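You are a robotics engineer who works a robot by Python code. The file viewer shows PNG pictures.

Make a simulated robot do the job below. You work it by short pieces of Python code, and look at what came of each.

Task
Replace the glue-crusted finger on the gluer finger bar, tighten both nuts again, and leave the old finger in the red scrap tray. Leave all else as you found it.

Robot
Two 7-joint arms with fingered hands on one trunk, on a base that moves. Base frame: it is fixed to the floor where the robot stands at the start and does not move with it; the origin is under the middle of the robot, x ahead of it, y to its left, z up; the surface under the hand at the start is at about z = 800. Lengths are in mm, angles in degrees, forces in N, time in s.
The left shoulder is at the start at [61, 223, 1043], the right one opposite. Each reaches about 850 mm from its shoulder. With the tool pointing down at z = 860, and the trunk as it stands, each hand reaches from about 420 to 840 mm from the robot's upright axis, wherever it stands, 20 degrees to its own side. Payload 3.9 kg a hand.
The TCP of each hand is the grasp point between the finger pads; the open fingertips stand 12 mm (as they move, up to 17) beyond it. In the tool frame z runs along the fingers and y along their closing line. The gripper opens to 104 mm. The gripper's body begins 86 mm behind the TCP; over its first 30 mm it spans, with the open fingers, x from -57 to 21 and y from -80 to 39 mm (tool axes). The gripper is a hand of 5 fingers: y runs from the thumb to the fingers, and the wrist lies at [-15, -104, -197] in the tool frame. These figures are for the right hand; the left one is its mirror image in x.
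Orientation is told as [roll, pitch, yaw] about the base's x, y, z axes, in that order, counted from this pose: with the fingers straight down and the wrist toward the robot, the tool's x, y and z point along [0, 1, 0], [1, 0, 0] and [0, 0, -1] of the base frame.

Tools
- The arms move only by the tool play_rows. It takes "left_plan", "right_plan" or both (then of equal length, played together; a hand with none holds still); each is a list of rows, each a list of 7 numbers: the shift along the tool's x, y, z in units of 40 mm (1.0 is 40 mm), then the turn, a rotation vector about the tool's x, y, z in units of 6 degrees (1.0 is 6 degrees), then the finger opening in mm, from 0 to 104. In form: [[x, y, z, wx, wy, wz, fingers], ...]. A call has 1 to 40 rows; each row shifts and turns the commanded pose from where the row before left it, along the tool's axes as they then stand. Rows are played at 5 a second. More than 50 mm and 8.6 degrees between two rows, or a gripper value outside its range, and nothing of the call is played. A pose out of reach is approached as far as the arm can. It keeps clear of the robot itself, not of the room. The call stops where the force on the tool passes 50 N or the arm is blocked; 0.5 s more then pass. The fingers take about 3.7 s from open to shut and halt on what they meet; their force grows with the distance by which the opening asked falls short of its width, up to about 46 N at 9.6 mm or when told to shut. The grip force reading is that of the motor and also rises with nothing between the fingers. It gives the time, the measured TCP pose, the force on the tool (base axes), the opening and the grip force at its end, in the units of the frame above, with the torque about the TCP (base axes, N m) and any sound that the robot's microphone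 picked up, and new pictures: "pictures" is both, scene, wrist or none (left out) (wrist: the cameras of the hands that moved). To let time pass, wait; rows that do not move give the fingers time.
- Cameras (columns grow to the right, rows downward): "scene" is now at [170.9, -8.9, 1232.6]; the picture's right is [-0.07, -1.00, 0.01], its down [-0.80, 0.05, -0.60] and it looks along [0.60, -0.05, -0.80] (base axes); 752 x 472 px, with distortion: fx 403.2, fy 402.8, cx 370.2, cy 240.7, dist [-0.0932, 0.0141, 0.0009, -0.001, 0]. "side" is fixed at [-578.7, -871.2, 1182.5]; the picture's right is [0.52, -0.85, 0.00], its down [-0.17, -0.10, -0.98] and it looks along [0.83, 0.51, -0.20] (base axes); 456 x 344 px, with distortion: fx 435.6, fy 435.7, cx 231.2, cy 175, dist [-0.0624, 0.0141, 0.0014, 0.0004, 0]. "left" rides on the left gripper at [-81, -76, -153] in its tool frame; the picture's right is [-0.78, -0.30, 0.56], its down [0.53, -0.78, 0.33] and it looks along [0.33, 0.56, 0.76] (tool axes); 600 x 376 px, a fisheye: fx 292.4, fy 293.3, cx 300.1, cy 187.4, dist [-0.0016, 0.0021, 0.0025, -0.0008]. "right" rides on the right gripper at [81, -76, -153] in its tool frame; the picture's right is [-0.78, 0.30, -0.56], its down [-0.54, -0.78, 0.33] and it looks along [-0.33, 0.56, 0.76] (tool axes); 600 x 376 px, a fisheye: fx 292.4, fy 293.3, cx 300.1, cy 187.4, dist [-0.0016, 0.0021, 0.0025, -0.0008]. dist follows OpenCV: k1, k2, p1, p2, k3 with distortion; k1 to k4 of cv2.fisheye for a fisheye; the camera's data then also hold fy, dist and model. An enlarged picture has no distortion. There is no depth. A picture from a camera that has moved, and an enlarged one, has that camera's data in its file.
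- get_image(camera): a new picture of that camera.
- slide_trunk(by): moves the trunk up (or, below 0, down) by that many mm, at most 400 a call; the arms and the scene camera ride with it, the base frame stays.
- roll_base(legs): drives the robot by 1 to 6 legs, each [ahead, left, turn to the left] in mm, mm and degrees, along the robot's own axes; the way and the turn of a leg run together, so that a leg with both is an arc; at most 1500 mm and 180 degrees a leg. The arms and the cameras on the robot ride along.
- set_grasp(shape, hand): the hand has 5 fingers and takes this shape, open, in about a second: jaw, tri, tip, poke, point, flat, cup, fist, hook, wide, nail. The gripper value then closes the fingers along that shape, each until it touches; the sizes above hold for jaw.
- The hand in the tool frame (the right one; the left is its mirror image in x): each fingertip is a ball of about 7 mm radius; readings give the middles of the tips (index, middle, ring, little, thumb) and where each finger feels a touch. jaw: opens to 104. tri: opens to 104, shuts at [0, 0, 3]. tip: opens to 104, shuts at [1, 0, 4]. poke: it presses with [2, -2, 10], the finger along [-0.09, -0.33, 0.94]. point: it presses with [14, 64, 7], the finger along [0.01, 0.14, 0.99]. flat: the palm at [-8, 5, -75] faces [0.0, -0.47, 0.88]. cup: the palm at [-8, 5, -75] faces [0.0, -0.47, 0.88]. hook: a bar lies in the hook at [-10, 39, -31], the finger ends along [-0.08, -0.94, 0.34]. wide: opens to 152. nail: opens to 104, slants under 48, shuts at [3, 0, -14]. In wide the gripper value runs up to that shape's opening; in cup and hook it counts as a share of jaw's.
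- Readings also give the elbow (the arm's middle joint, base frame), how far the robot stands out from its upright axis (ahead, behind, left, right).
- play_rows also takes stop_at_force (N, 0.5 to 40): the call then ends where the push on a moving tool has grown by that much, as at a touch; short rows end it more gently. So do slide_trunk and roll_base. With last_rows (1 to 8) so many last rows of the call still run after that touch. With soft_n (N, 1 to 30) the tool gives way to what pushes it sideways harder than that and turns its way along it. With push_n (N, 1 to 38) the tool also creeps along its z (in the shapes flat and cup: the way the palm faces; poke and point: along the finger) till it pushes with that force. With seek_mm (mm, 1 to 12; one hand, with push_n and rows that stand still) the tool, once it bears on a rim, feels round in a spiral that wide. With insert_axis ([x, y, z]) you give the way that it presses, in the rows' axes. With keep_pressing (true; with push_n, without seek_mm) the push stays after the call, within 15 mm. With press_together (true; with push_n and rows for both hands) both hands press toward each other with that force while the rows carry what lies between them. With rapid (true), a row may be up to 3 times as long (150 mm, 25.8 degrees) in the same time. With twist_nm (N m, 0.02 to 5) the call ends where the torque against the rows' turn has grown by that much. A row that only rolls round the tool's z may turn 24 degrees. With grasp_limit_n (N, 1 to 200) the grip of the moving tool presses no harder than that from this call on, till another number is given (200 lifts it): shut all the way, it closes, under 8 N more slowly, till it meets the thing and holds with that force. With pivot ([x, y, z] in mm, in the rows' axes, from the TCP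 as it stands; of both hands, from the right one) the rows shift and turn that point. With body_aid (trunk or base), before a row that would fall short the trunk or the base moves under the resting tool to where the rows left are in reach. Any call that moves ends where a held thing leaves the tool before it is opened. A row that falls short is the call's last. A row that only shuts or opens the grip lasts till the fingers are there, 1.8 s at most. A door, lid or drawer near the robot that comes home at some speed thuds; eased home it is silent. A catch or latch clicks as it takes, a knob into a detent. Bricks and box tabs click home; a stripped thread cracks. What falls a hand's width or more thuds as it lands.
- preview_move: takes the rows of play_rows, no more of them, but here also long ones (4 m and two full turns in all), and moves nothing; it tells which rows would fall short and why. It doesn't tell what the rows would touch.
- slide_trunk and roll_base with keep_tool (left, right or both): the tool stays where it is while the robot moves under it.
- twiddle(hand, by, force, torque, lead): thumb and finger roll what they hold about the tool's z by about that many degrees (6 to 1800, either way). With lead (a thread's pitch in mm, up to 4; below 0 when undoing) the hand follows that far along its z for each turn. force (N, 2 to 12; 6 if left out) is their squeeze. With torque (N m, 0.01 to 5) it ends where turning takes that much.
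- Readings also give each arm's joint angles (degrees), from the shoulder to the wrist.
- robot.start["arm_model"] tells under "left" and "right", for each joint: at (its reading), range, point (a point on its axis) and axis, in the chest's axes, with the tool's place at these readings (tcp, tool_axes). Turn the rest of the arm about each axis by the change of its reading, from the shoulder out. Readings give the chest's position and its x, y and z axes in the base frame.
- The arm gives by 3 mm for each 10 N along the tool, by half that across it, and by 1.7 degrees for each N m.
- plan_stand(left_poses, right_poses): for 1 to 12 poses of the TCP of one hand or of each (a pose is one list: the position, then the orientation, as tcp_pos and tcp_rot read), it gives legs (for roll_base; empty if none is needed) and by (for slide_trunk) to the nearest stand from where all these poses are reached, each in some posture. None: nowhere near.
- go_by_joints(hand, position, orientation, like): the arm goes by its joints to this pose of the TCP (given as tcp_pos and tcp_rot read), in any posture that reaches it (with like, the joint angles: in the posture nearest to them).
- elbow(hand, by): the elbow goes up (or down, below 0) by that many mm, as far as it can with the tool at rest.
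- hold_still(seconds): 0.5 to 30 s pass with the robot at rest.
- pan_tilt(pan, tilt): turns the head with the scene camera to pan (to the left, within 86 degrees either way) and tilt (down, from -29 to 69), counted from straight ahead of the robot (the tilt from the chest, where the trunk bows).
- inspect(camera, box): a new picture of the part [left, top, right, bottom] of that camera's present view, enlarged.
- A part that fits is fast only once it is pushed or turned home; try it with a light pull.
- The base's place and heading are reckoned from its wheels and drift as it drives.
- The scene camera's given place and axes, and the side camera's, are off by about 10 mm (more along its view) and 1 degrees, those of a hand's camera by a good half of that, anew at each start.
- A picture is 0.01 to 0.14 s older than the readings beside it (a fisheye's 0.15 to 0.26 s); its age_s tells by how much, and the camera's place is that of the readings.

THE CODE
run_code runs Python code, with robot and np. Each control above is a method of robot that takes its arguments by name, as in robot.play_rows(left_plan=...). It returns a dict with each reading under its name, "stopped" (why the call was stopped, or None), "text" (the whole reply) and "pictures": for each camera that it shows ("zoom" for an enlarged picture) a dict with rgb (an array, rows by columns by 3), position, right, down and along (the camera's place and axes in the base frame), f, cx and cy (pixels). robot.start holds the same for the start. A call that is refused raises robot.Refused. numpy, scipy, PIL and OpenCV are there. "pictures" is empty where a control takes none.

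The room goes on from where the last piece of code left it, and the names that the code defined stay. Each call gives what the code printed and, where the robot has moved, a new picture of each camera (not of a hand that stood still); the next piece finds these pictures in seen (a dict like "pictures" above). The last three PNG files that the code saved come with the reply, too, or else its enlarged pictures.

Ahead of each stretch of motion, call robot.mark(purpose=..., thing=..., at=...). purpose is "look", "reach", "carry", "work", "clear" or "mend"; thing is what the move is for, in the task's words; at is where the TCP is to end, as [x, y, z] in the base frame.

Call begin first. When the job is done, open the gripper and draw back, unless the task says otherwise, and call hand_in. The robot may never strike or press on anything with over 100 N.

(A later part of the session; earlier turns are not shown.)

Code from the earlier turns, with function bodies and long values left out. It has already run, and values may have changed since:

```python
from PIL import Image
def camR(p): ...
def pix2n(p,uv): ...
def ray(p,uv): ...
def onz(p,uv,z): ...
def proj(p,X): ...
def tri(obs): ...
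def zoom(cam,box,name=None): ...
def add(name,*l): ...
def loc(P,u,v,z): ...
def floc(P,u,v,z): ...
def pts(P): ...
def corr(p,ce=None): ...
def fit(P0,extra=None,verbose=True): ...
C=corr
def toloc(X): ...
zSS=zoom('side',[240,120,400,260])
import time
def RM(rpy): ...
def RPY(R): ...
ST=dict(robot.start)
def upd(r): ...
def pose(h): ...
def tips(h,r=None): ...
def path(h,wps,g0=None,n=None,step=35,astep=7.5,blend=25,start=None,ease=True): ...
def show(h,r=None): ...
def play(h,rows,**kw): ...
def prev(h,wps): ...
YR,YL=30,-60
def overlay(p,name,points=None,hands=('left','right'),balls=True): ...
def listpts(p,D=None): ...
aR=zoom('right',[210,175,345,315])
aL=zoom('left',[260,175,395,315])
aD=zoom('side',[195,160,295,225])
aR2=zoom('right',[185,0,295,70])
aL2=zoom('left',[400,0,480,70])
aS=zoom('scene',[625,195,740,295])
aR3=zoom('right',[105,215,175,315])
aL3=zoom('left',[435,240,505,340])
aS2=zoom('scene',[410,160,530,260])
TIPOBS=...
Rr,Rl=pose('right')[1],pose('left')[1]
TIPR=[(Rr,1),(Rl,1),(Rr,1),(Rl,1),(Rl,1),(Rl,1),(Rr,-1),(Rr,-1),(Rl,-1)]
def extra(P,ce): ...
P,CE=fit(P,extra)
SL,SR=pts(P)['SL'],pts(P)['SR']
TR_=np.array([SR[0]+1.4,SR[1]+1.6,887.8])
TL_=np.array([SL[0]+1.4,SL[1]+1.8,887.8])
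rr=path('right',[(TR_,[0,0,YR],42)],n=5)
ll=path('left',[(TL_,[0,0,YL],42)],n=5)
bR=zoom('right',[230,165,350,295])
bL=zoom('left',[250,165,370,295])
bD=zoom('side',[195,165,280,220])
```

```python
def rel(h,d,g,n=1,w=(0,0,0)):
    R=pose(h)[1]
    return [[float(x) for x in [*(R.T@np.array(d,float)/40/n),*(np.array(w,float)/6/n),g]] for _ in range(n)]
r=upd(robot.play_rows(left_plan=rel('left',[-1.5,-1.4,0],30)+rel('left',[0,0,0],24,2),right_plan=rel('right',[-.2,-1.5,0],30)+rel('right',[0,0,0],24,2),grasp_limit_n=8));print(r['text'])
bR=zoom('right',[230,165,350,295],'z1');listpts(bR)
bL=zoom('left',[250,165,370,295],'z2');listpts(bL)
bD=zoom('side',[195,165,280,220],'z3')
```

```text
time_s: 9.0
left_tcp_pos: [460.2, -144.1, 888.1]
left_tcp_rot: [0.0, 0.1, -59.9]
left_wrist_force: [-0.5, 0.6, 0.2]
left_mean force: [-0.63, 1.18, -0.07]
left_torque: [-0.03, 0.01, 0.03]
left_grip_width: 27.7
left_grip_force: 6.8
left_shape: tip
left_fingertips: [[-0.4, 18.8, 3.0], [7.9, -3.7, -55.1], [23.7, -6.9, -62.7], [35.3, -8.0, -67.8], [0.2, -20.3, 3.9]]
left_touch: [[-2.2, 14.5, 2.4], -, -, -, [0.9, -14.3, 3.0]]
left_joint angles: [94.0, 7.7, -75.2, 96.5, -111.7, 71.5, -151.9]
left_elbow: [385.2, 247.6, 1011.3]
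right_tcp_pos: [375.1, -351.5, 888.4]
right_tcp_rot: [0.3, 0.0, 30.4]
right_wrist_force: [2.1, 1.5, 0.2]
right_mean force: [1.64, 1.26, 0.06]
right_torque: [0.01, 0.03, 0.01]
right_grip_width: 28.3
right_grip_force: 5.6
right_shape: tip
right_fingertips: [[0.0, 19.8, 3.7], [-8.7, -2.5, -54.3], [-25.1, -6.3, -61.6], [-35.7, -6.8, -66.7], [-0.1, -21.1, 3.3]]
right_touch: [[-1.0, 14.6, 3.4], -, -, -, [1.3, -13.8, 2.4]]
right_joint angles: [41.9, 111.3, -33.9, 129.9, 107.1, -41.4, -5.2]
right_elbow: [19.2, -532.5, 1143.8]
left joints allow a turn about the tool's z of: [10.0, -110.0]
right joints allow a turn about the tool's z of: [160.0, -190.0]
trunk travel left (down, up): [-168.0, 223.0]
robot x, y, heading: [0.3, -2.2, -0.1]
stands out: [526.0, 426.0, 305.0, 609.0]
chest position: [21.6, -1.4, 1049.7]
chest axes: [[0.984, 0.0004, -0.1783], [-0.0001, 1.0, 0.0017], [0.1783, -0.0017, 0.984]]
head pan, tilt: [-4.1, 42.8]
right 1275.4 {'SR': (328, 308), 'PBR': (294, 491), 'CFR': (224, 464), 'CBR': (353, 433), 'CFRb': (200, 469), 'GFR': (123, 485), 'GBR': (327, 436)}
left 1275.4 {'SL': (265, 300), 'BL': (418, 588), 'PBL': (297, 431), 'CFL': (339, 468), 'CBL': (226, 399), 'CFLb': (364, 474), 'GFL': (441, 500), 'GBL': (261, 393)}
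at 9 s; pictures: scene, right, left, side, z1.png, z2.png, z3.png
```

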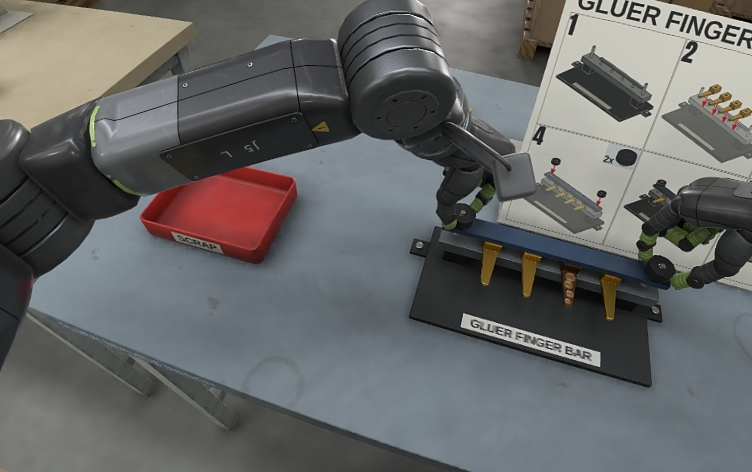

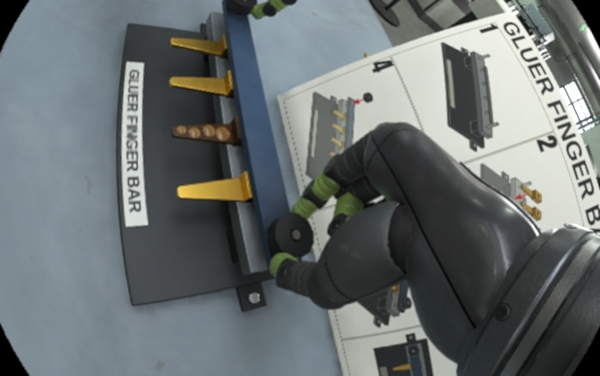

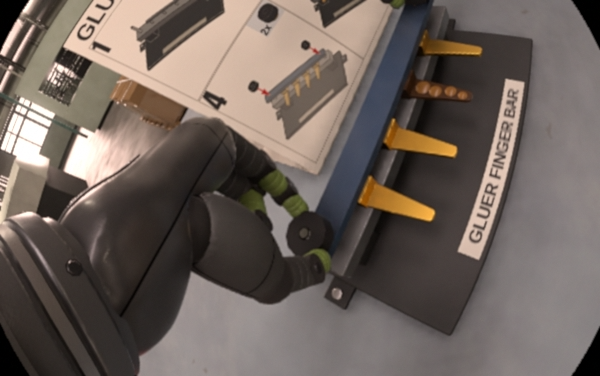

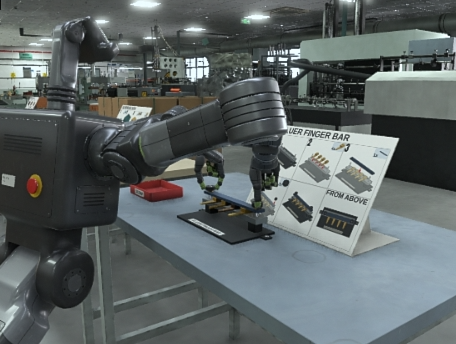

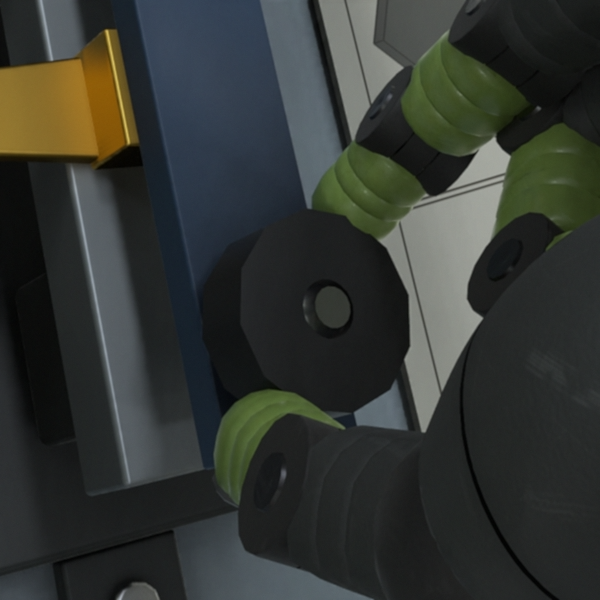

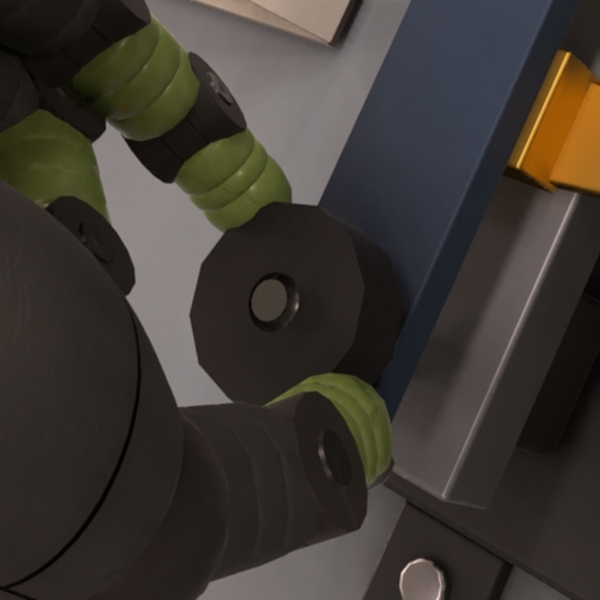

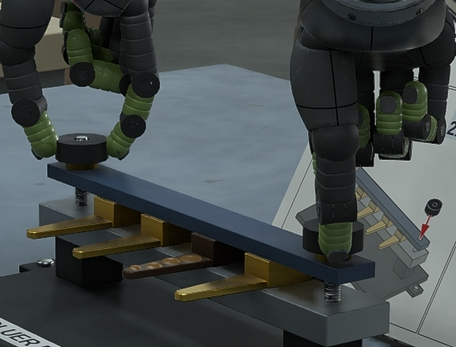

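```python
G0=dict(ST);S2={k:dict(v,cam=k) for k,v in seen.items()}
robot.mark(purpose='work',thing='right nut',at=[375.,-351.,905.])
r=upd(robot.twiddle(hand='right',by=-360,lead=-1.25,force=9));print(r['text'])
cR=zoom('right',[230,165,350,295],'z1');listpts(cR)
cD=zoom('side',[243,195,277,220],'z2')
cS=zoom('scene',[620,235,700,295],'z3')
```

```text
time_s: 44.5
left_tcp_pos: [459.7, -144.0, 887.9]
left_tcp_rot: [0.1, 0.1, -59.9]
left_wrist_force: [-0.8, 1.6, -0.8]
left_mean force: [-1.03, 0.85, -0.35]
left_torque: [0.0, -0.01, 0.01]
left_grip_width: 27.3
left_grip_force: 8.2
left_shape: tip
left_fingertips: [[-0.4, 18.8, 3.0], [7.5, -3.2, -58.3], [25.3, -4.1, -66.2], [36.8, -4.5, -71.2], [0.1, -20.1, 2.6]]
left_touch: [[-0.8, 13.6, 3.4], -, -, -, [1.7, -15.7, 3.4]]
left_joint angles: [93.7, 7.8, -75.4, 96.5, -111.8, 71.2, -152.0]
left_elbow: [387.5, 249.7, 1012.4]
right_tcp_pos: [375.5, -351.2, 890.3]
right_tcp_rot: [-0.1, 0.0, 30.0]
right_wrist_force: [-0.1, -0.1, -0.5]
right_mean force: [-0.33, -0.14, -0.08]
right_torque: [0.03, -0.02, 0.01]
right_grip_width: 40.8
right_grip_force: 0.0
right_shape: tip
right_fingertips: [[0.4, 26.8, 3.9], [-7.8, -3.8, -46.9], [-25.0, -5.1, -56.6], [-37.4, -8.0, -61.8], [0.3, -27.1, 3.8]]
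right_joint angles: [125.6, 99.9, -102.9, 130.2, 93.6, -65.2, 1.2]
right_elbow: [28.3, -554.0, 1024.6]
trunk travel left (down, up): [-169.0, 222.0]
robot x, y, heading: [0.3, -2.2, -0.1]
stands out: [526.0, 426.0, 305.0, 618.0]
chest position: [21.6, -3.0, 1051.7]
chest axes: [[0.9844, 0.0004, -0.1758], [0.0, 1.0, 0.002], [0.1758, -0.002, 0.9844]]
head pan, tilt: [-4.1, 42.8]
fingers rolled: -360.0
strokes: 4
right 1275.4 {'SR': (316, 306), 'PBR': (283, 484), 'CFR': (214, 460), 'CBR': (342, 428), 'CFRb': (190, 465), 'GFR': (114, 481), 'GBR': (317, 431)}
at 44 s; pictures: scene, right, side, z1.png, z2.png, z3.png
```

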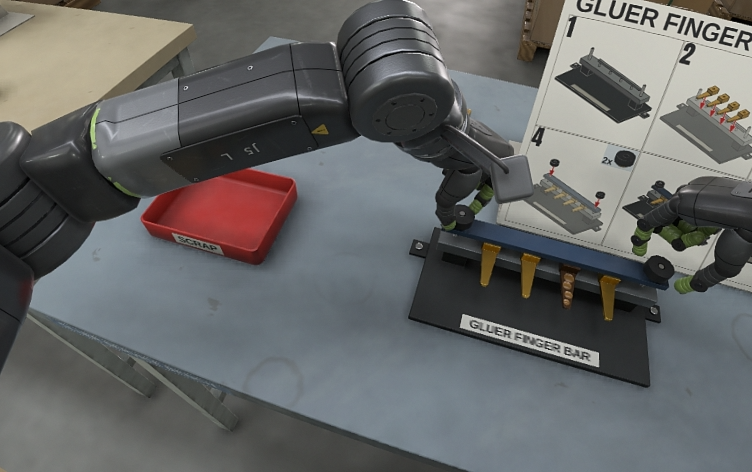

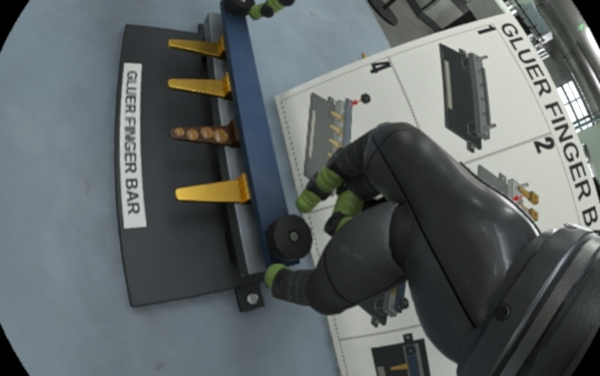

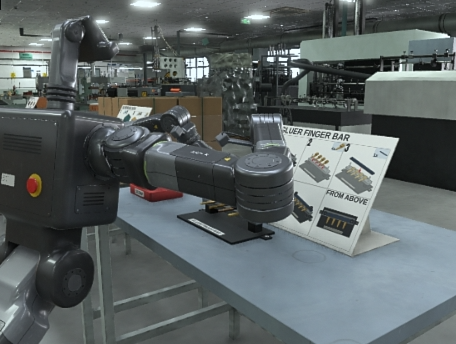

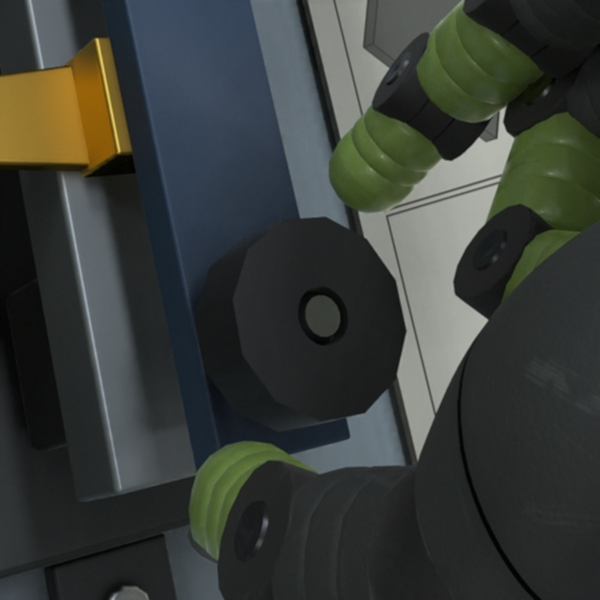

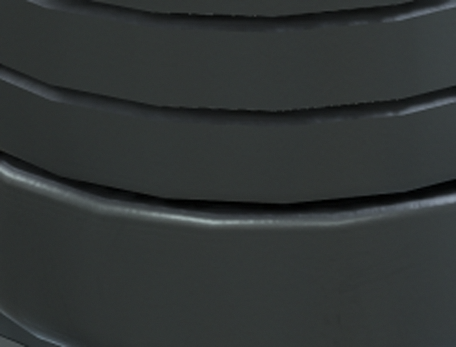

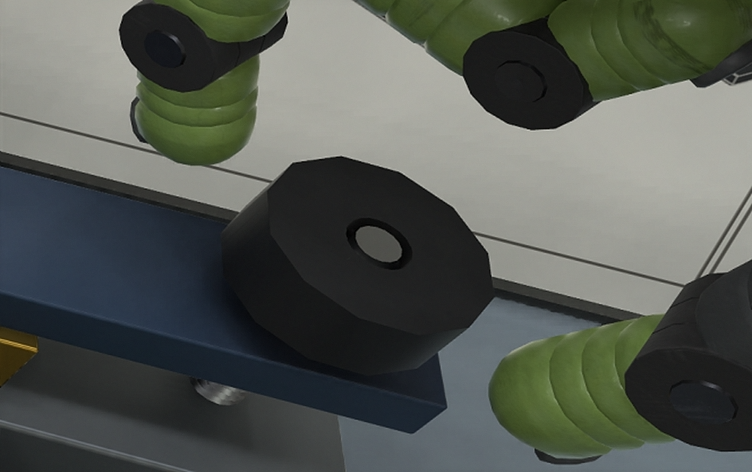

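```python
def tw(h,**kw):
    t=time.time();r=upd(robot.twiddle(hand=h,**kw));show(h,r)
    print('  ',[l for l in r['text'].split('\n') if not l.startswith(('left_','right_','chest','trunk','robot x','stands','head','time_s'))],'wall',round(time.time()-t));return r
r=tw('right',by=-1800,lead=-1.25,force=6)
cR=zoom('right',[230,165,350,295],'z1');listpts(cR)
cS=zoom('scene',[620,235,700,295],'z3');listpts(cS)
cL=zoom('left',[365,0,425,50],'z2');listpts(cL)
```

```text
right t 110.1 pos [376.6, -349.5, 893.5] rot [0.1, 0.0, -160.5] F [-0.1, 0.7, 0.5] T [-0.02, 0.0, 0.02] w 34.4 gf 0.0 stop None
  tips [[0.0, 24.3, 4.3], [-8.7, -2.8, -49.4], [-25.5, -6.0, -58.0], [-37.2, -6.3, -64.2], [0.2, -25.0, 3.0]] q [129.0, 56.7, -120.3, 104.5, 118.8, -115.2, -154.6] elb [232.5, -485.5, 1132.4] {'left_touch': [[-0.9, 13.5, 3.9], None, None, None, [0.4, -14.5, 2.7]]}
   ['fingers rolled: -890.0', 'strokes: 6'] wall 36
right 1275.4 {'SR': (327, 277), 'BR': (32, 178), 'PFR': (412, 125), 'LBR': (441, 380), 'LFR': (493, 353), 'CFR': (284, 178), 'CBR': (166, 217), 'CFRb': (261, 190), 'GFR': (246, 204), 'GBR': (55, 269)}
scene 2957.9 {'SR': (361, 265), 'PBR': (194, 383), 'CFR': (427, 429), 'CBR': (404, 297), 'CFRb': (394, 454), 'GBR': (303, 320)}
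left 2050.3 {'PBR': (388, 350), 'GBR': (418, 104)}
at 110 s; pictures: scene, right, side, z1.png, z3.png, z2.png
```

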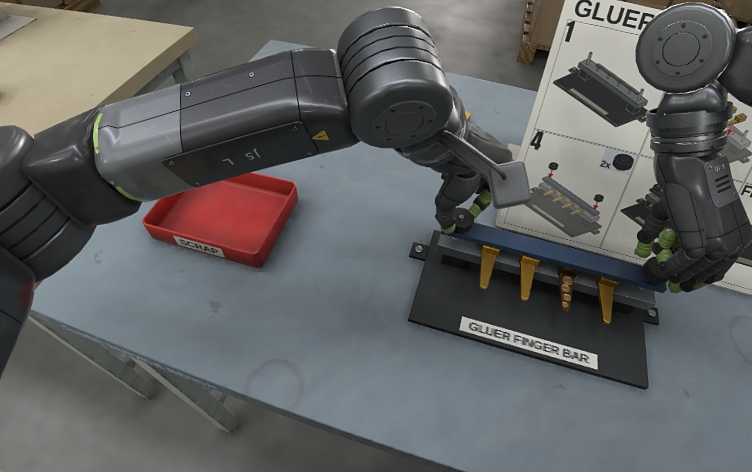

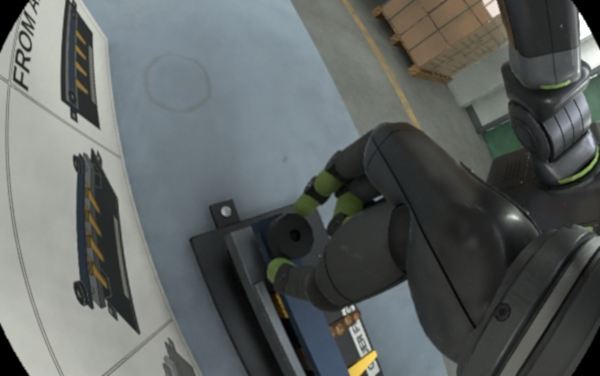

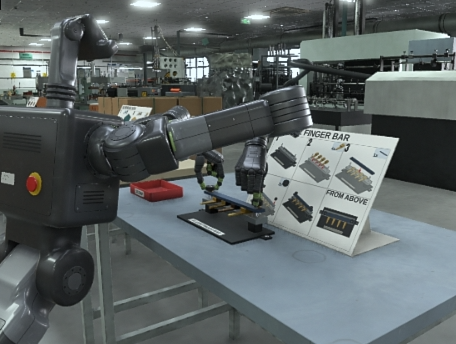

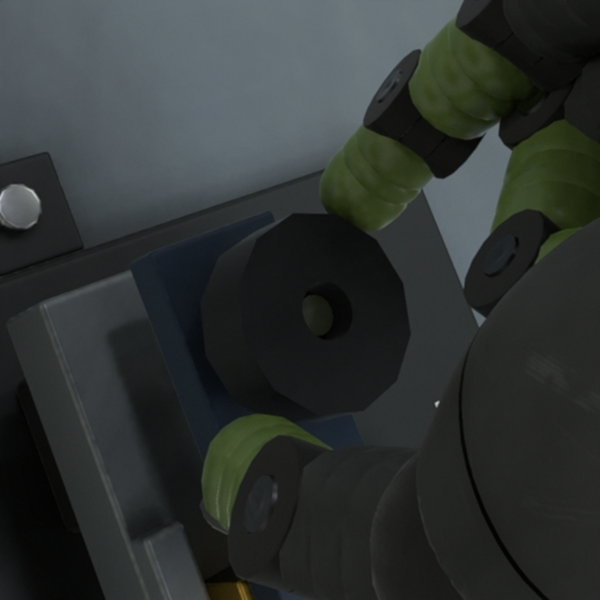

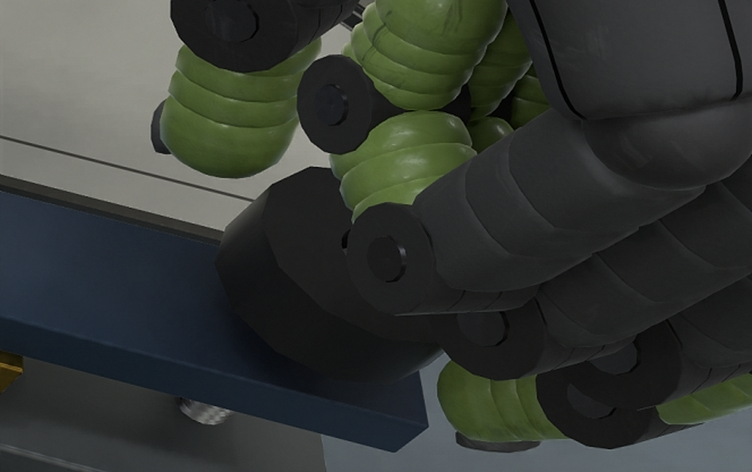

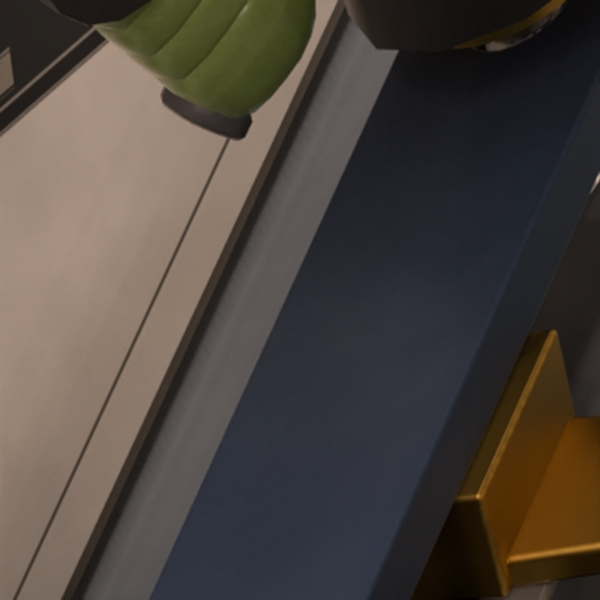

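```python
print(r['text'])
cD=zoom('side',[243,195,277,220],'z1');listpts(cD)
for z in (874.4,880,885,890,895,900): print(z,proj(C(cD),loc(P,-P['sl'],0,z)))
zSS2=zoom('side',[240,120,400,260])
Image.fromarray(np.hstack([zSS['rgb'],zSS2['rgb']])).save('z2.png')
```

```text
time_s: 110.1
left_tcp_pos: [459.1, -142.9, 887.3]
left_tcp_rot: [0.1, 0.1, -59.9]
left_wrist_force: [0.3, 1.5, 0.9]
left_mean force: [0.46, 0.77, -0.33]
left_torque: [0.04, 0.0, 0.03]
left_grip_width: 25.8
left_grip_force: 8.2
left_shape: tip
left_fingertips: [[-0.4, 18.8, 3.0], [7.5, -3.2, -58.3], [24.5, -5.1, -65.0], [36.8, -4.5, -69.8], [-0.6, -18.5, 2.3]]
left_touch: [[-0.9, 13.5, 3.9], -, -, -, [0.4, -14.5, 2.7]]
left_joint angles: [93.2, 7.9, -75.8, 96.6, -112.2, 70.9, -151.9]
left_elbow: [386.0, 248.4, 1013.5]
right_tcp_pos: [376.6, -349.5, 893.5]
right_tcp_rot: [0.1, 0.0, -160.5]
right_wrist_force: [-0.1, 0.7, 0.5]
right_mean force: [-0.22, -0.07, -0.26]
right_torque: [-0.02, 0.0, 0.02]
right_grip_width: 34.4
right_grip_force: 0.0
right_shape: tip
right_fingertips: [[0.0, 24.3, 4.3], [-8.7, -2.8, -49.4], [-25.5, -6.0, -58.0], [-37.2, -6.3, -64.2], [0.2, -25.0, 3.0]]
right_joint angles: [129.0, 56.7, -120.3, 104.5, 118.8, -115.2, -154.6]
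right_elbow: [232.5, -485.5, 1132.4]
trunk travel left (down, up): [-173.0, 219.0]
robot x, y, heading: [0.3, -2.2, -0.1]
stands out: [533.0, 424.0, 306.0, 566.0]
chest position: [21.6, -2.0, 1054.3]
chest axes: [[0.9851, 0.0003, -0.1721], [0.0, 1.0, 0.0017], [0.1721, -0.0016, 0.9851]]
head pan, tilt: [-4.1, 42.8]
fingers rolled: -890.0
strokes: 6
side 5832.5 {'SR': (191, 95), 'CFR': (199, 213), 'CBR': (295, 193), 'CFRb': (199, 250), 'GFR': (173, 328), 'GBR': (331, 294), 'F4b': (421, 31)}
874.4 [189.31 181.6 ]
880 [189.74 153.62]
885 [190.13 128.6 ]
890 [190.51 103.53]
895 [190.9   78.41]
900 [191.28  53.26]
at 110 s; pictures: z1.png, z2.png
```

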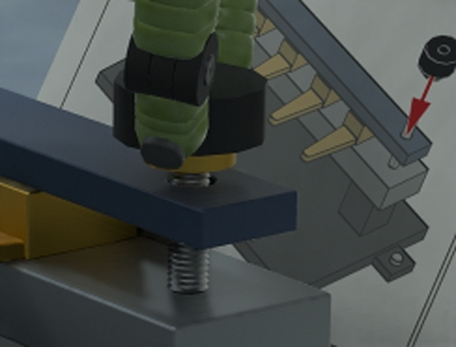

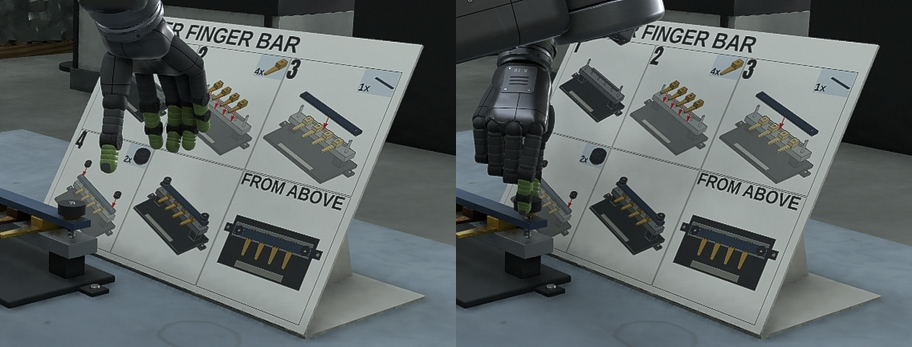

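```python
def roll(deg,g,dz=0,mx=22):
    """rows that change the yaw by deg (+ = undo); dz (up) goes into the small first and last rows"""
    s=np.sign(deg);a=abs(deg)
    if a<=16: L=[a/2,a/2]
    else:
        n=int(np.ceil((a-16)/mx));L=[8]+[(a-16)/n]*n+[8]
    return [[0.,0.,float(-dz/80 if i in(0,len(L)-1) else 0),0.,0.,float(-s*x/6),float(g)] for i,x in enumerate(L)]
def grip(g,n=1): return [[0.,0,0,0,0,0,float(g)] for _ in range(n)]
r=play('right',grip(42)+roll(-210,42)+grip(22,2),grasp_limit_n=7);print(r.get('right_mean force'))
r=play('right',roll(180,22,dz=.625))
cR=zoom('right',[230,165,350,295],'z1')
```

```text
right t 114.7 pos [376.8, -349.9, 894.0] rot [0.2, -0.4, -10.4] F [-0.9, 0.0, 0.1] T [-0.01, 0.0, -0.03] w 24.8 gf 6.5 stop None
  tips [[1.4, 19.0, 4.3], [-7.7, -2.8, -54.2], [-25.2, -6.6, -62.1], [-35.0, -6.8, -67.4], [-0.5, -21.5, 2.6]] q [131.1, 95.1, -108.6, 141.6, 66.7, -79.5, 58.2] elb [53.3, -550.8, 1037.6] {'left_touch': [[-0.8, 14.8, 2.6], None, None, None, [1.0, -13.6, 2.8]], 'right_touch': [[-1.0, 14.0, 4.1], None, None, None, [-0.3, -16.1, 3.0]]}
[-0.27, 0.01, 0.38]
right t 117.1 pos [375.9, -350.2, 895.2] rot [-0.2, 0.0, 169.7] F [-1.0, -0.2, 0.8] T [0.02, 0.01, -0.01] w 23.9 gf 7.3 stop None
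  tips [[-0.1, 19.0, 3.7], [-7.8, -2.5, -57.8], [-25.0, -5.4, -65.5], [-37.0, -6.3, -70.1], [0.8, -19.3, 2.6]] q [126.1, 61.4, -117.3, 98.4, 128.1, -111.0, -132.6] elb [216.1, -504.2, 1116.1] {'left_touch': [[-1.3, 13.5, 2.9], None, None, None, [1.1, -13.4, 2.9]], 'right_touch': [[0.3, 14.2, 3.5], None, None, None, [1.4, -14.7, 3.1]]}
at 117 s; pictures: scene, right, side, z1.png
```

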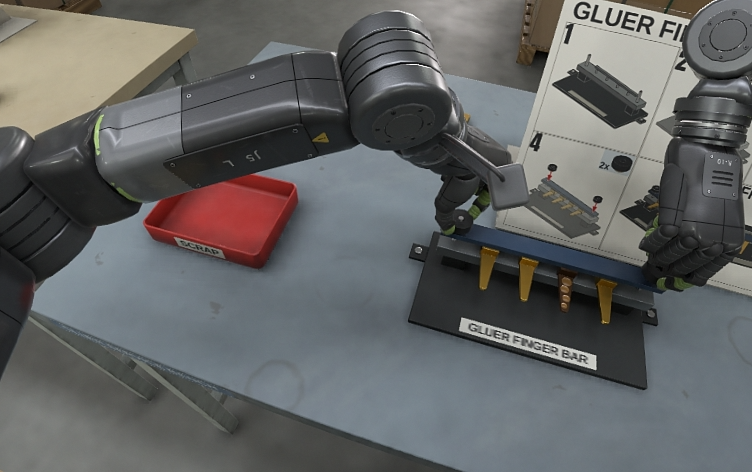

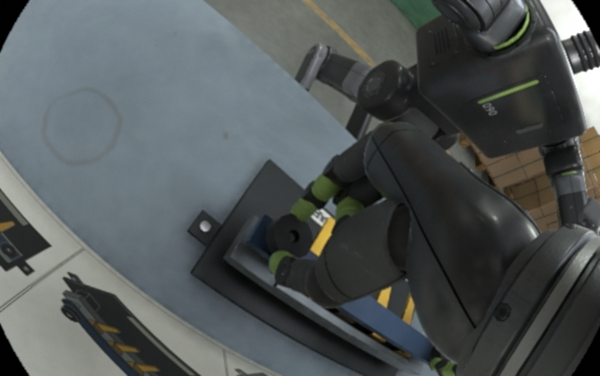

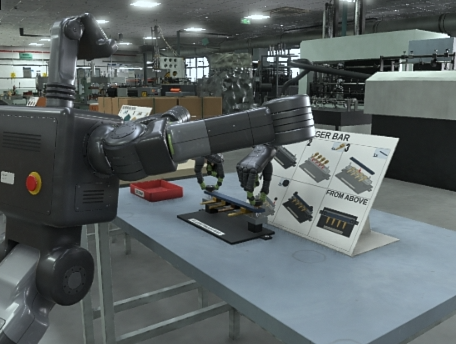

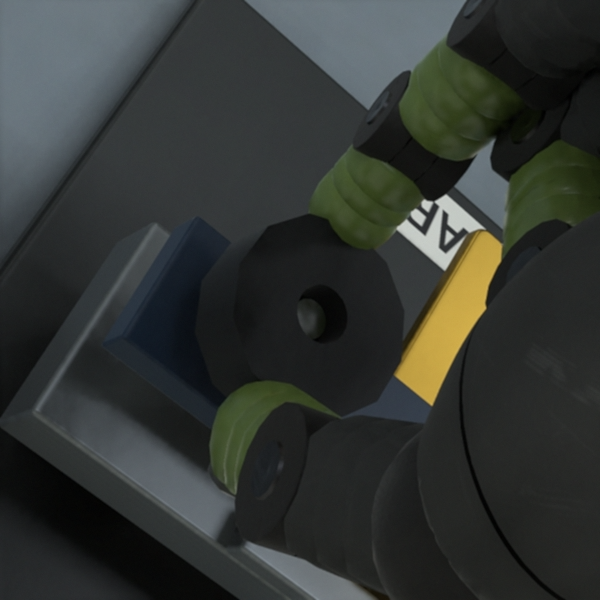

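```python
TURN={'right':1430,'left':0};LOG={'right':[],'left':[]}
def cycle(h,deg,dz=None,gopen=40,**kw):
    dz=deg/360*1.25 if dz is None else dz
    r=upd(robot.play_rows(**{h+'_plan':grip(gopen)+roll(-deg,gopen)+grip(22,2)+roll(deg,22,dz=dz)},**kw))
    TURN[h]+=deg;LOG[h].append((TURN[h],r[h+'_tcp_pos'],r[h+'_tcp_rot']))
    t=r.get(h+'_touch')
    print(TURN[h],r['time_s'],r[h+'_tcp_pos'],r[h+'_tcp_rot'],'F',r[h+'_wrist_force'],'Tz',r[h+'_torque'][2],'w',r[h+'_grip_width'],r[h+'_grip_force'],t and (t[0],t[4]),r['stopped'],{k:v for k,v in r.items() if 'sound' in k})
    return r['stopped'] is None and np.linalg.norm(r[h+'_wrist_force'])<6 and t is not None
for i in range(10):
    if not cycle('right',180): break
cR=zoom('right',[230,165,350,295],'z1')
cD=zoom('side',[243,190,277,215],'z2')
for z in (874.4,880,885,890,895,900): print(z,proj(C(cD),loc(P,-P['sl'],0,z)))
```

```text
1610 124.1 [375.2, -349.3, 894.9] [0.1, 0.0, 169.7] F [0.0, 0.3, -0.2] Tz -0.01 w 25.4 7.4 ([-1.2, 13.4, 4.3], [0.3, -14.8, 1.8]) None {}
1790 131.2 [375.4, -349.2, 896.4] [-0.1, -0.4, 169.6] F [-0.8, -1.0, 0.2] Tz -0.01 w 24.0 6.7 ([0.0, 13.6, 4.8], [1.1, -12.8, 2.8]) None {}
1970 138.4 [375.0, -349.4, 894.8] [-0.2, -0.1, 169.6] F [0.0, -0.8, -0.6] Tz -0.03 w 24.4 6.9 ([0.7, 14.7, 3.4], [1.5, -14.7, 3.5]) None {}
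2150 145.3 [375.6, -350.7, 896.4] [0.1, -0.3, 169.7] F [-1.0, 0.2, 0.0] Tz 0.03 w 25.0 6.6 ([0.1, 14.5, 4.3], [0.3, -13.2, 3.8]) None {}
2330 152.5 [375.1, -351.0, 896.9] [-0.1, -0.1, 169.5] F [-0.9, 0.2, -0.5] Tz 0.01 w 22.2 6.2 ([0.0, 12.8, 3.6], [-0.2, -14.3, 3.9]) None {}
2510 159.6 [375.2, -349.3, 899.2] [-0.2, -0.2, 169.6] F [-0.9, 0.3, 1.4] Tz 0.03 w 24.2 6.8 ([1.3, 12.1, 3.9], [0.3, -14.8, 7.4]) None {}
2690 166.6 [375.4, -350.8, 899.6] [-0.4, -0.1, 169.5] F [0.0, -0.2, 3.6] Tz -0.02 w 21.3 2.1 ([0.8, 13.5, 7.9], [0.8, -14.2, 8.2]) None {}
2870 173.6 [376.2, -349.2, 901.3] [-0.5, -0.1, 169.4] F [0.2, 1.6, 4.2] Tz 0.0 w 23.0 2.4 ([1.4, 14.6, 8.6], [1.2, -13.1, 9.9]) None {}
3050 181.2 [377.0, -350.5, 901.6] [-0.1, -0.2, 161.0] F [0.2, 0.1, -0.1] Tz 0.01 w 19.7 0.0 None stopped in row 23 (right hand): the held thing left the tool; the commanded pose is now the measured one {}
874.4 [189.31 248.9 ]
880 [189.74 220.92]
885 [190.13 195.9 ]
890 [190.51 170.83]
895 [190.9  145.71]
900 [191.28 120.56]
at 181 s; pictures: scene, right, side, z1.png, z2.png
```

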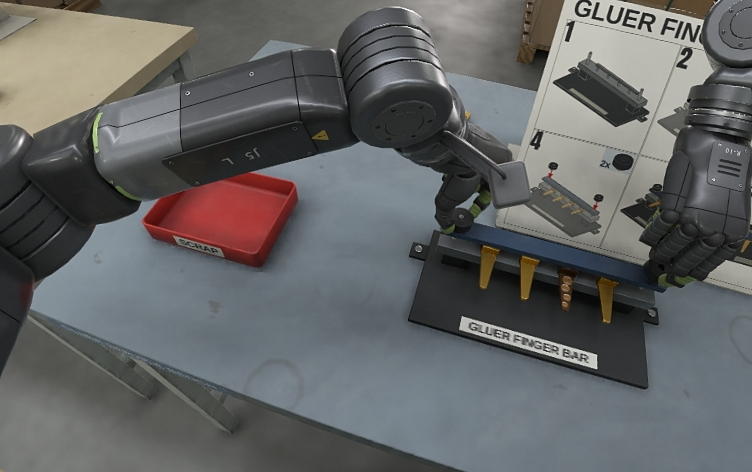

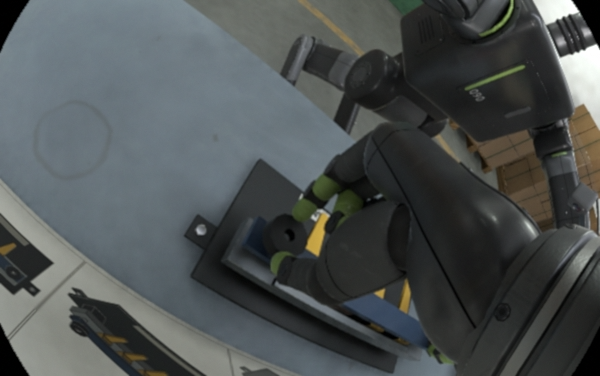

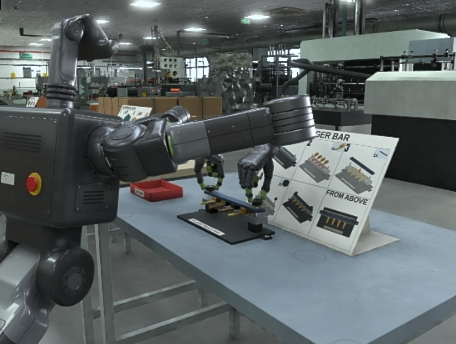

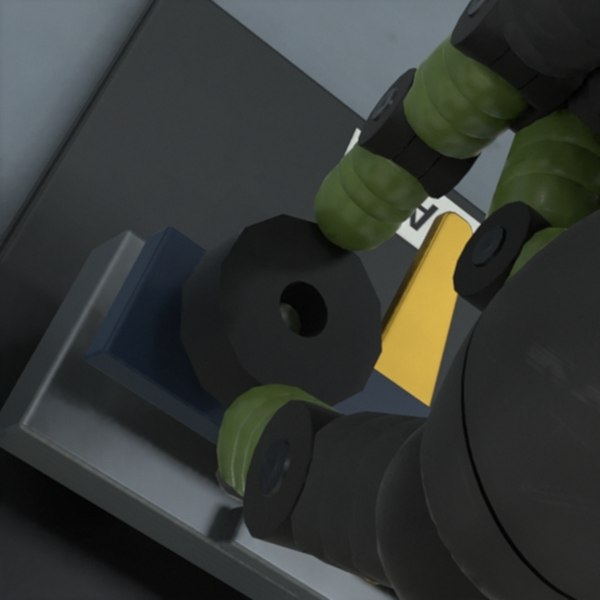

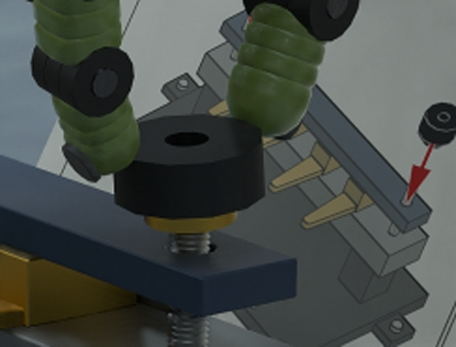

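```python
robot.mark(purpose='mend',thing='right nut',at=[375.3,-350.5,894.])
rows=grip(42)+roll(-131,42,dz=-7.6)
R=pose('right')[1];d=R.T@np.array([-1.2,0,0])/40;rows[1][0]=float(d[0]);rows[1][1]=float(d[1])
r=play('right',rows+grip(22,3));print(r.get('right_mean force'))
NR_free=dict(ST)
cR0=zoom('right',[230,165,350,295],'z1')
robot.mark(purpose='work',thing='right nut',at=[375.3,-350.5,900.])
r=play('right',rel('right',[0,0,6],22,3),stop_at_force=3)
cR=zoom('right',[230,165,350,295],'z2')
cS=zoom('scene',[620,235,700,295],'z3')
```

```text
right t 185.6 pos [377.2, -349.4, 896.2] rot [0.1, -0.2, 30.0] F [0.1, -0.6, 0.0] T [0.0, 0.0, 0.01] w 27.9 gf 4.4 stop None
  tips [[-0.2, 18.7, 4.5], [-8.3, -3.4, -54.5], [-25.2, -5.9, -61.3], [-36.0, -6.9, -66.6], [0.1, -22.6, 2.8]] q [134.4, 100.0, -110.4, 130.0, 93.5, -67.0, 1.8] elb [32.2, -548.5, 1018.9] {'left_touch': [[-1.0, 13.9, 3.5], None, None, None, [0.9, -14.3, 2.7]], 'right_touch': [[-0.1, 14.2, 5.2], None, None, None, [-1.9, -16.2, 3.0]]}
[0.0, -0.14, 0.03]
right t 186.7 pos [376.6, -348.1, 900.9] rot [0.2, -0.2, 29.9] F [0.4, -0.6, 0.3] T [0.01, 0.0, 0.03] w 25.8 gf 6.6 stop None
  tips [[-0.2, 18.7, 4.5], [-8.3, -2.1, -56.9], [-24.9, -4.3, -64.1], [-36.6, -6.1, -69.9], [-0.4, -21.0, 2.9]] q [134.6, 99.7, -109.6, 129.8, 94.1, -67.7, 2.0] elb [30.8, -548.6, 1019.8] {'left_touch': [[-0.3, 14.1, 4.4], None, None, None, [1.5, -13.3, 2.6]], 'right_touch': [[1.5, 13.7, 4.0], None, None, None, [-0.7, -15.9, 2.6]]}
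at 187 s; pictures: scene, right, side, z1.png, z2.png, z3.png
```

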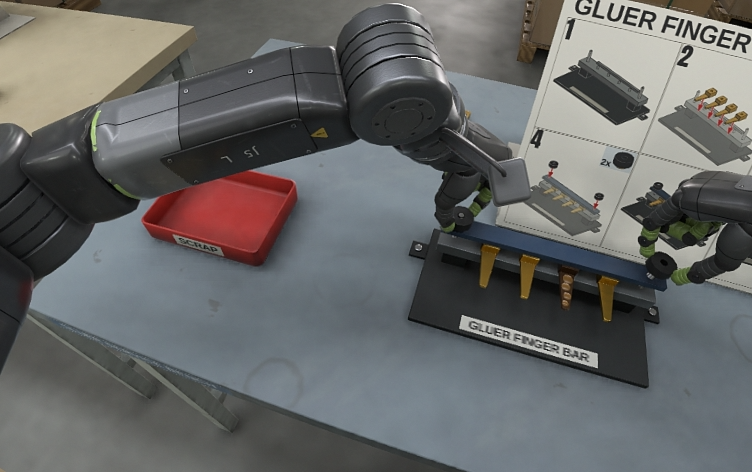

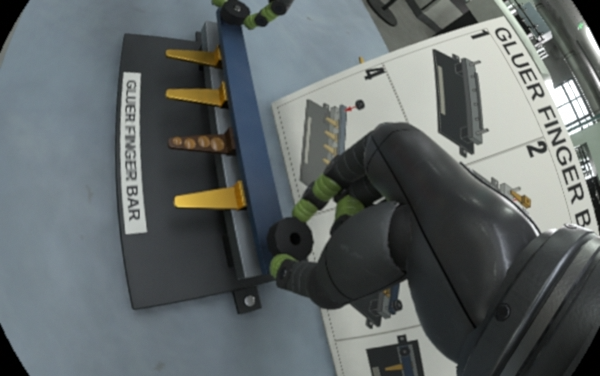

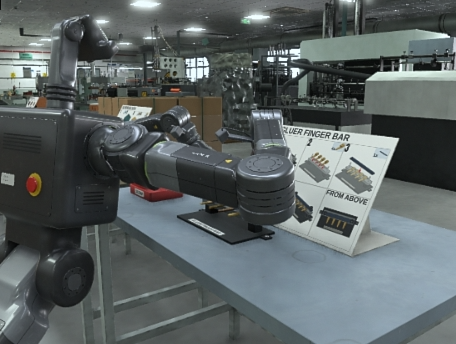

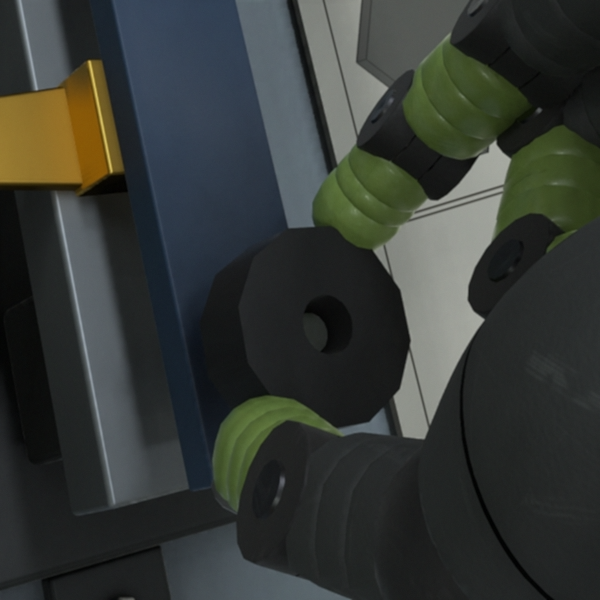

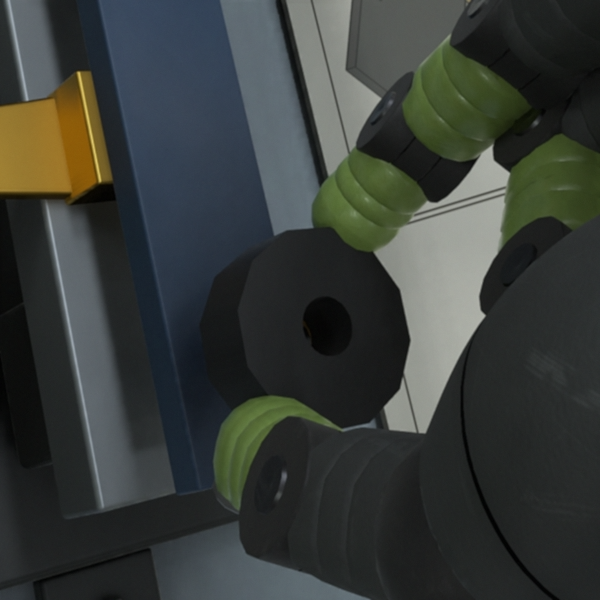

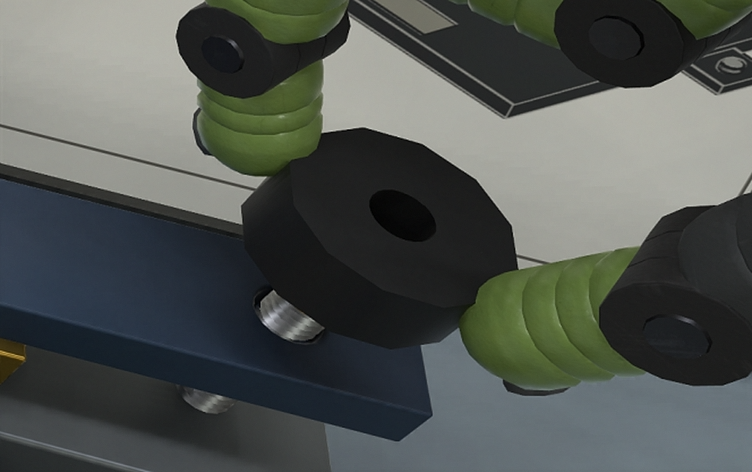

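```python
PR=loc(P,-215,-25,819.5)
robot.mark(purpose='carry',thing='right nut',at=PR.tolist())
r=play('right',rel('right',[0,0,16],22,4),stop_at_force=4)
if r['stopped'] is None and r.get('right_touch'):
    p=pose('right')[0]
    r=play('right',path('right',[(p+[-4,-8,8],[0,0,30],22),(PR+[8,10,95],[0,0,30],22),(PR+[0,0,9],[0,0,30],22)],g0=22,step=28))
    cR=zoom('right',[230,165,350,295],'z1')
    cS=zoom('scene',[640,280,750,380],'z2')
    cD=zoom('side',[270,220,330,265],'z3')
```

```text
right t 187.9 pos [375.6, -348.9, 917.3] rot [0.2, -0.2, 29.9] F [-0.3, -0.4, -0.6] T [0.01, -0.03, 0.02] w 27.2 gf 2.9 stop None
  tips [[0.1, 19.2, 3.0], [-7.8, -3.1, -54.6], [-24.7, -4.6, -62.6], [-35.7, -6.7, -68.3], [-0.4, -21.0, 2.9]] q [135.5, 98.9, -107.2, 129.1, 96.2, -70.2, 2.3] elb [36.0, -550.3, 1023.4] {'left_touch': [[-0.7, 13.6, 4.2], None, None, None, [1.8, -13.7, 3.1]], 'right_touch': [[1.0, 13.7, 2.7], None, None, None, [0.4, -14.0, 2.7]]}
right t 190.2 pos [308.5, -436.5, 830.2] rot [-0.1, 0.2, 30.0] F [0.8, 0.7, -0.4] T [0.03, -0.02, 0.04] w 27.3 gf 2.9 stop None
  tips [[0.1, 19.2, 3.0], [-7.5, -3.7, -54.0], [-26.0, -5.4, -60.9], [-36.1, -6.8, -67.8], [-0.4, -21.0, 2.9]] q [138.1, 123.0, -115.8, 125.7, 92.7, -73.8, -24.4] elb [-63.4, -507.9, 936.4] {'left_touch': [[-0.9, 14.0, 4.1], None, None, None, [1.3, -14.1, 4.2]], 'right_touch': [[0.9, 14.4, 2.7], None, None, None, [0.0, -14.4, 4.1]]}
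at 190 s; pictures: scene, right, side, z1.png, z2.png, z3.png
```

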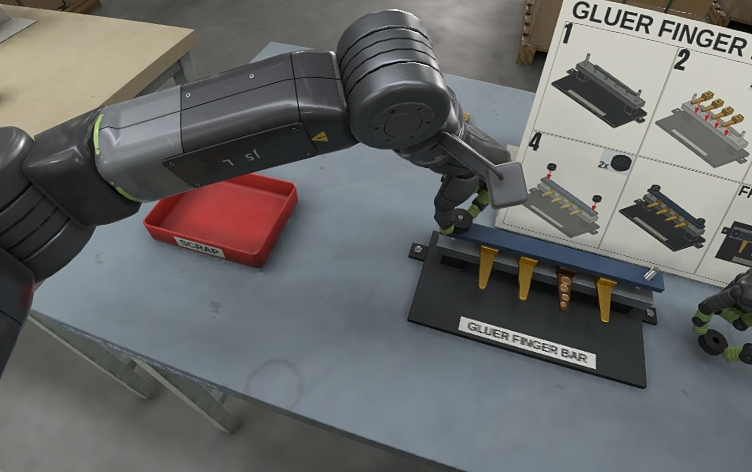

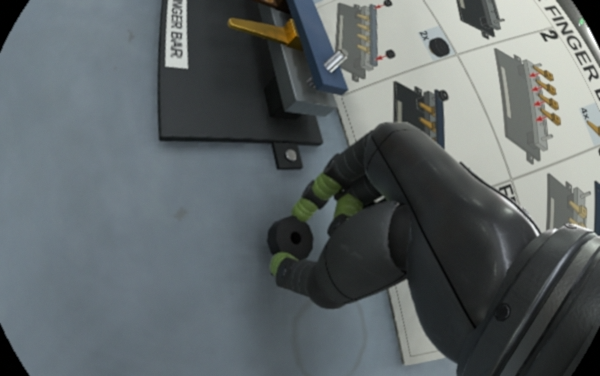

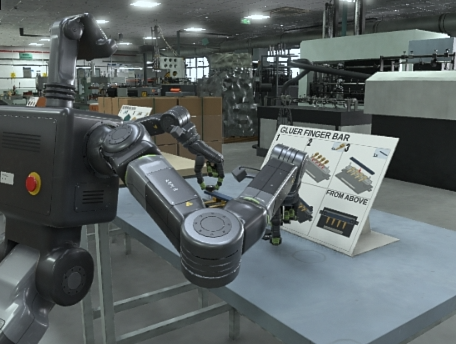

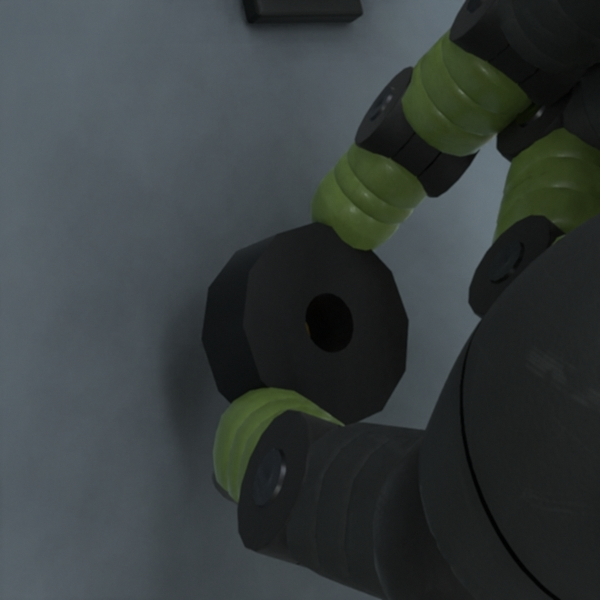

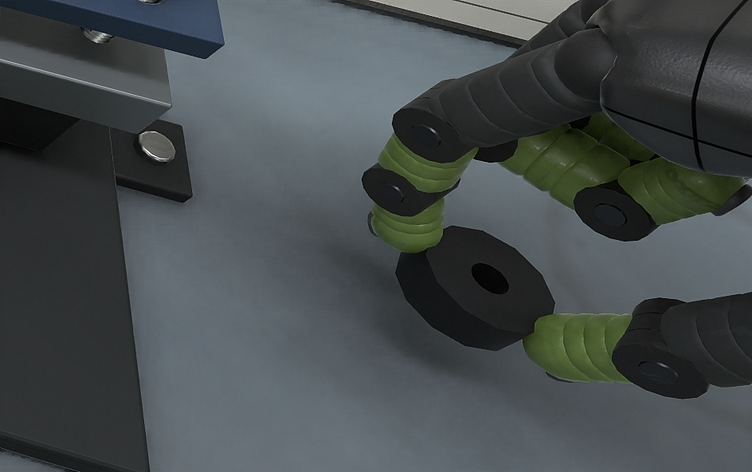

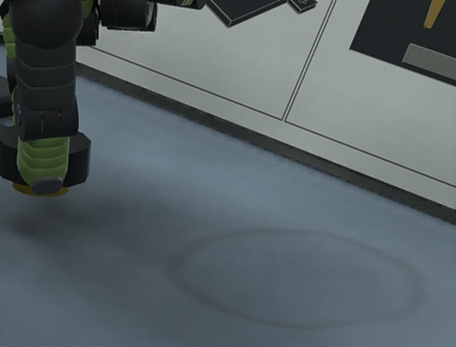

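```python
r=play('right',rel('right',[0,0,-6],22,2)+rel('right',[0,0,-10],22,8),stop_at_force=2)
PR_set=dict(ST)
cR=zoom('right',[230,165,350,295],'z1')
cD=zoom('side',[255,225,300,260],'z3')
```

```text
right t 192.6 pos [309.9, -436.7, 816.0] rot [-0.1, 0.2, 30.0] F [0.1, 0.1, 0.7] T [-0.02, 0.02, 0.02] w 26.6 gf 4.2 stop stopped in row 9 (right hand): the force on the tool changed by as much as was asked; the commanded pose now lies on the row's line, as far along as the tool got
  tips [[0.5, 19.0, 3.7], [-7.5, -4.2, -55.1], [-24.6, -4.8, -61.6], [-36.2, -6.2, -68.6], [0.2, -20.3, 3.0]] q [138.0, 123.4, -117.4, 125.5, 91.8, -72.3, -25.0] elb [-68.4, -506.4, 936.0] {'left_touch': [[-0.9, 14.0, 4.6], None, None, None, [1.3, -13.6, 3.1]], 'right_touch': [[0.3, 14.2, 3.9], None, None, None, [-1.0, -13.9, 2.9]]}
at 193 s; pictures: scene, right, side, z1.png, z3.png
```

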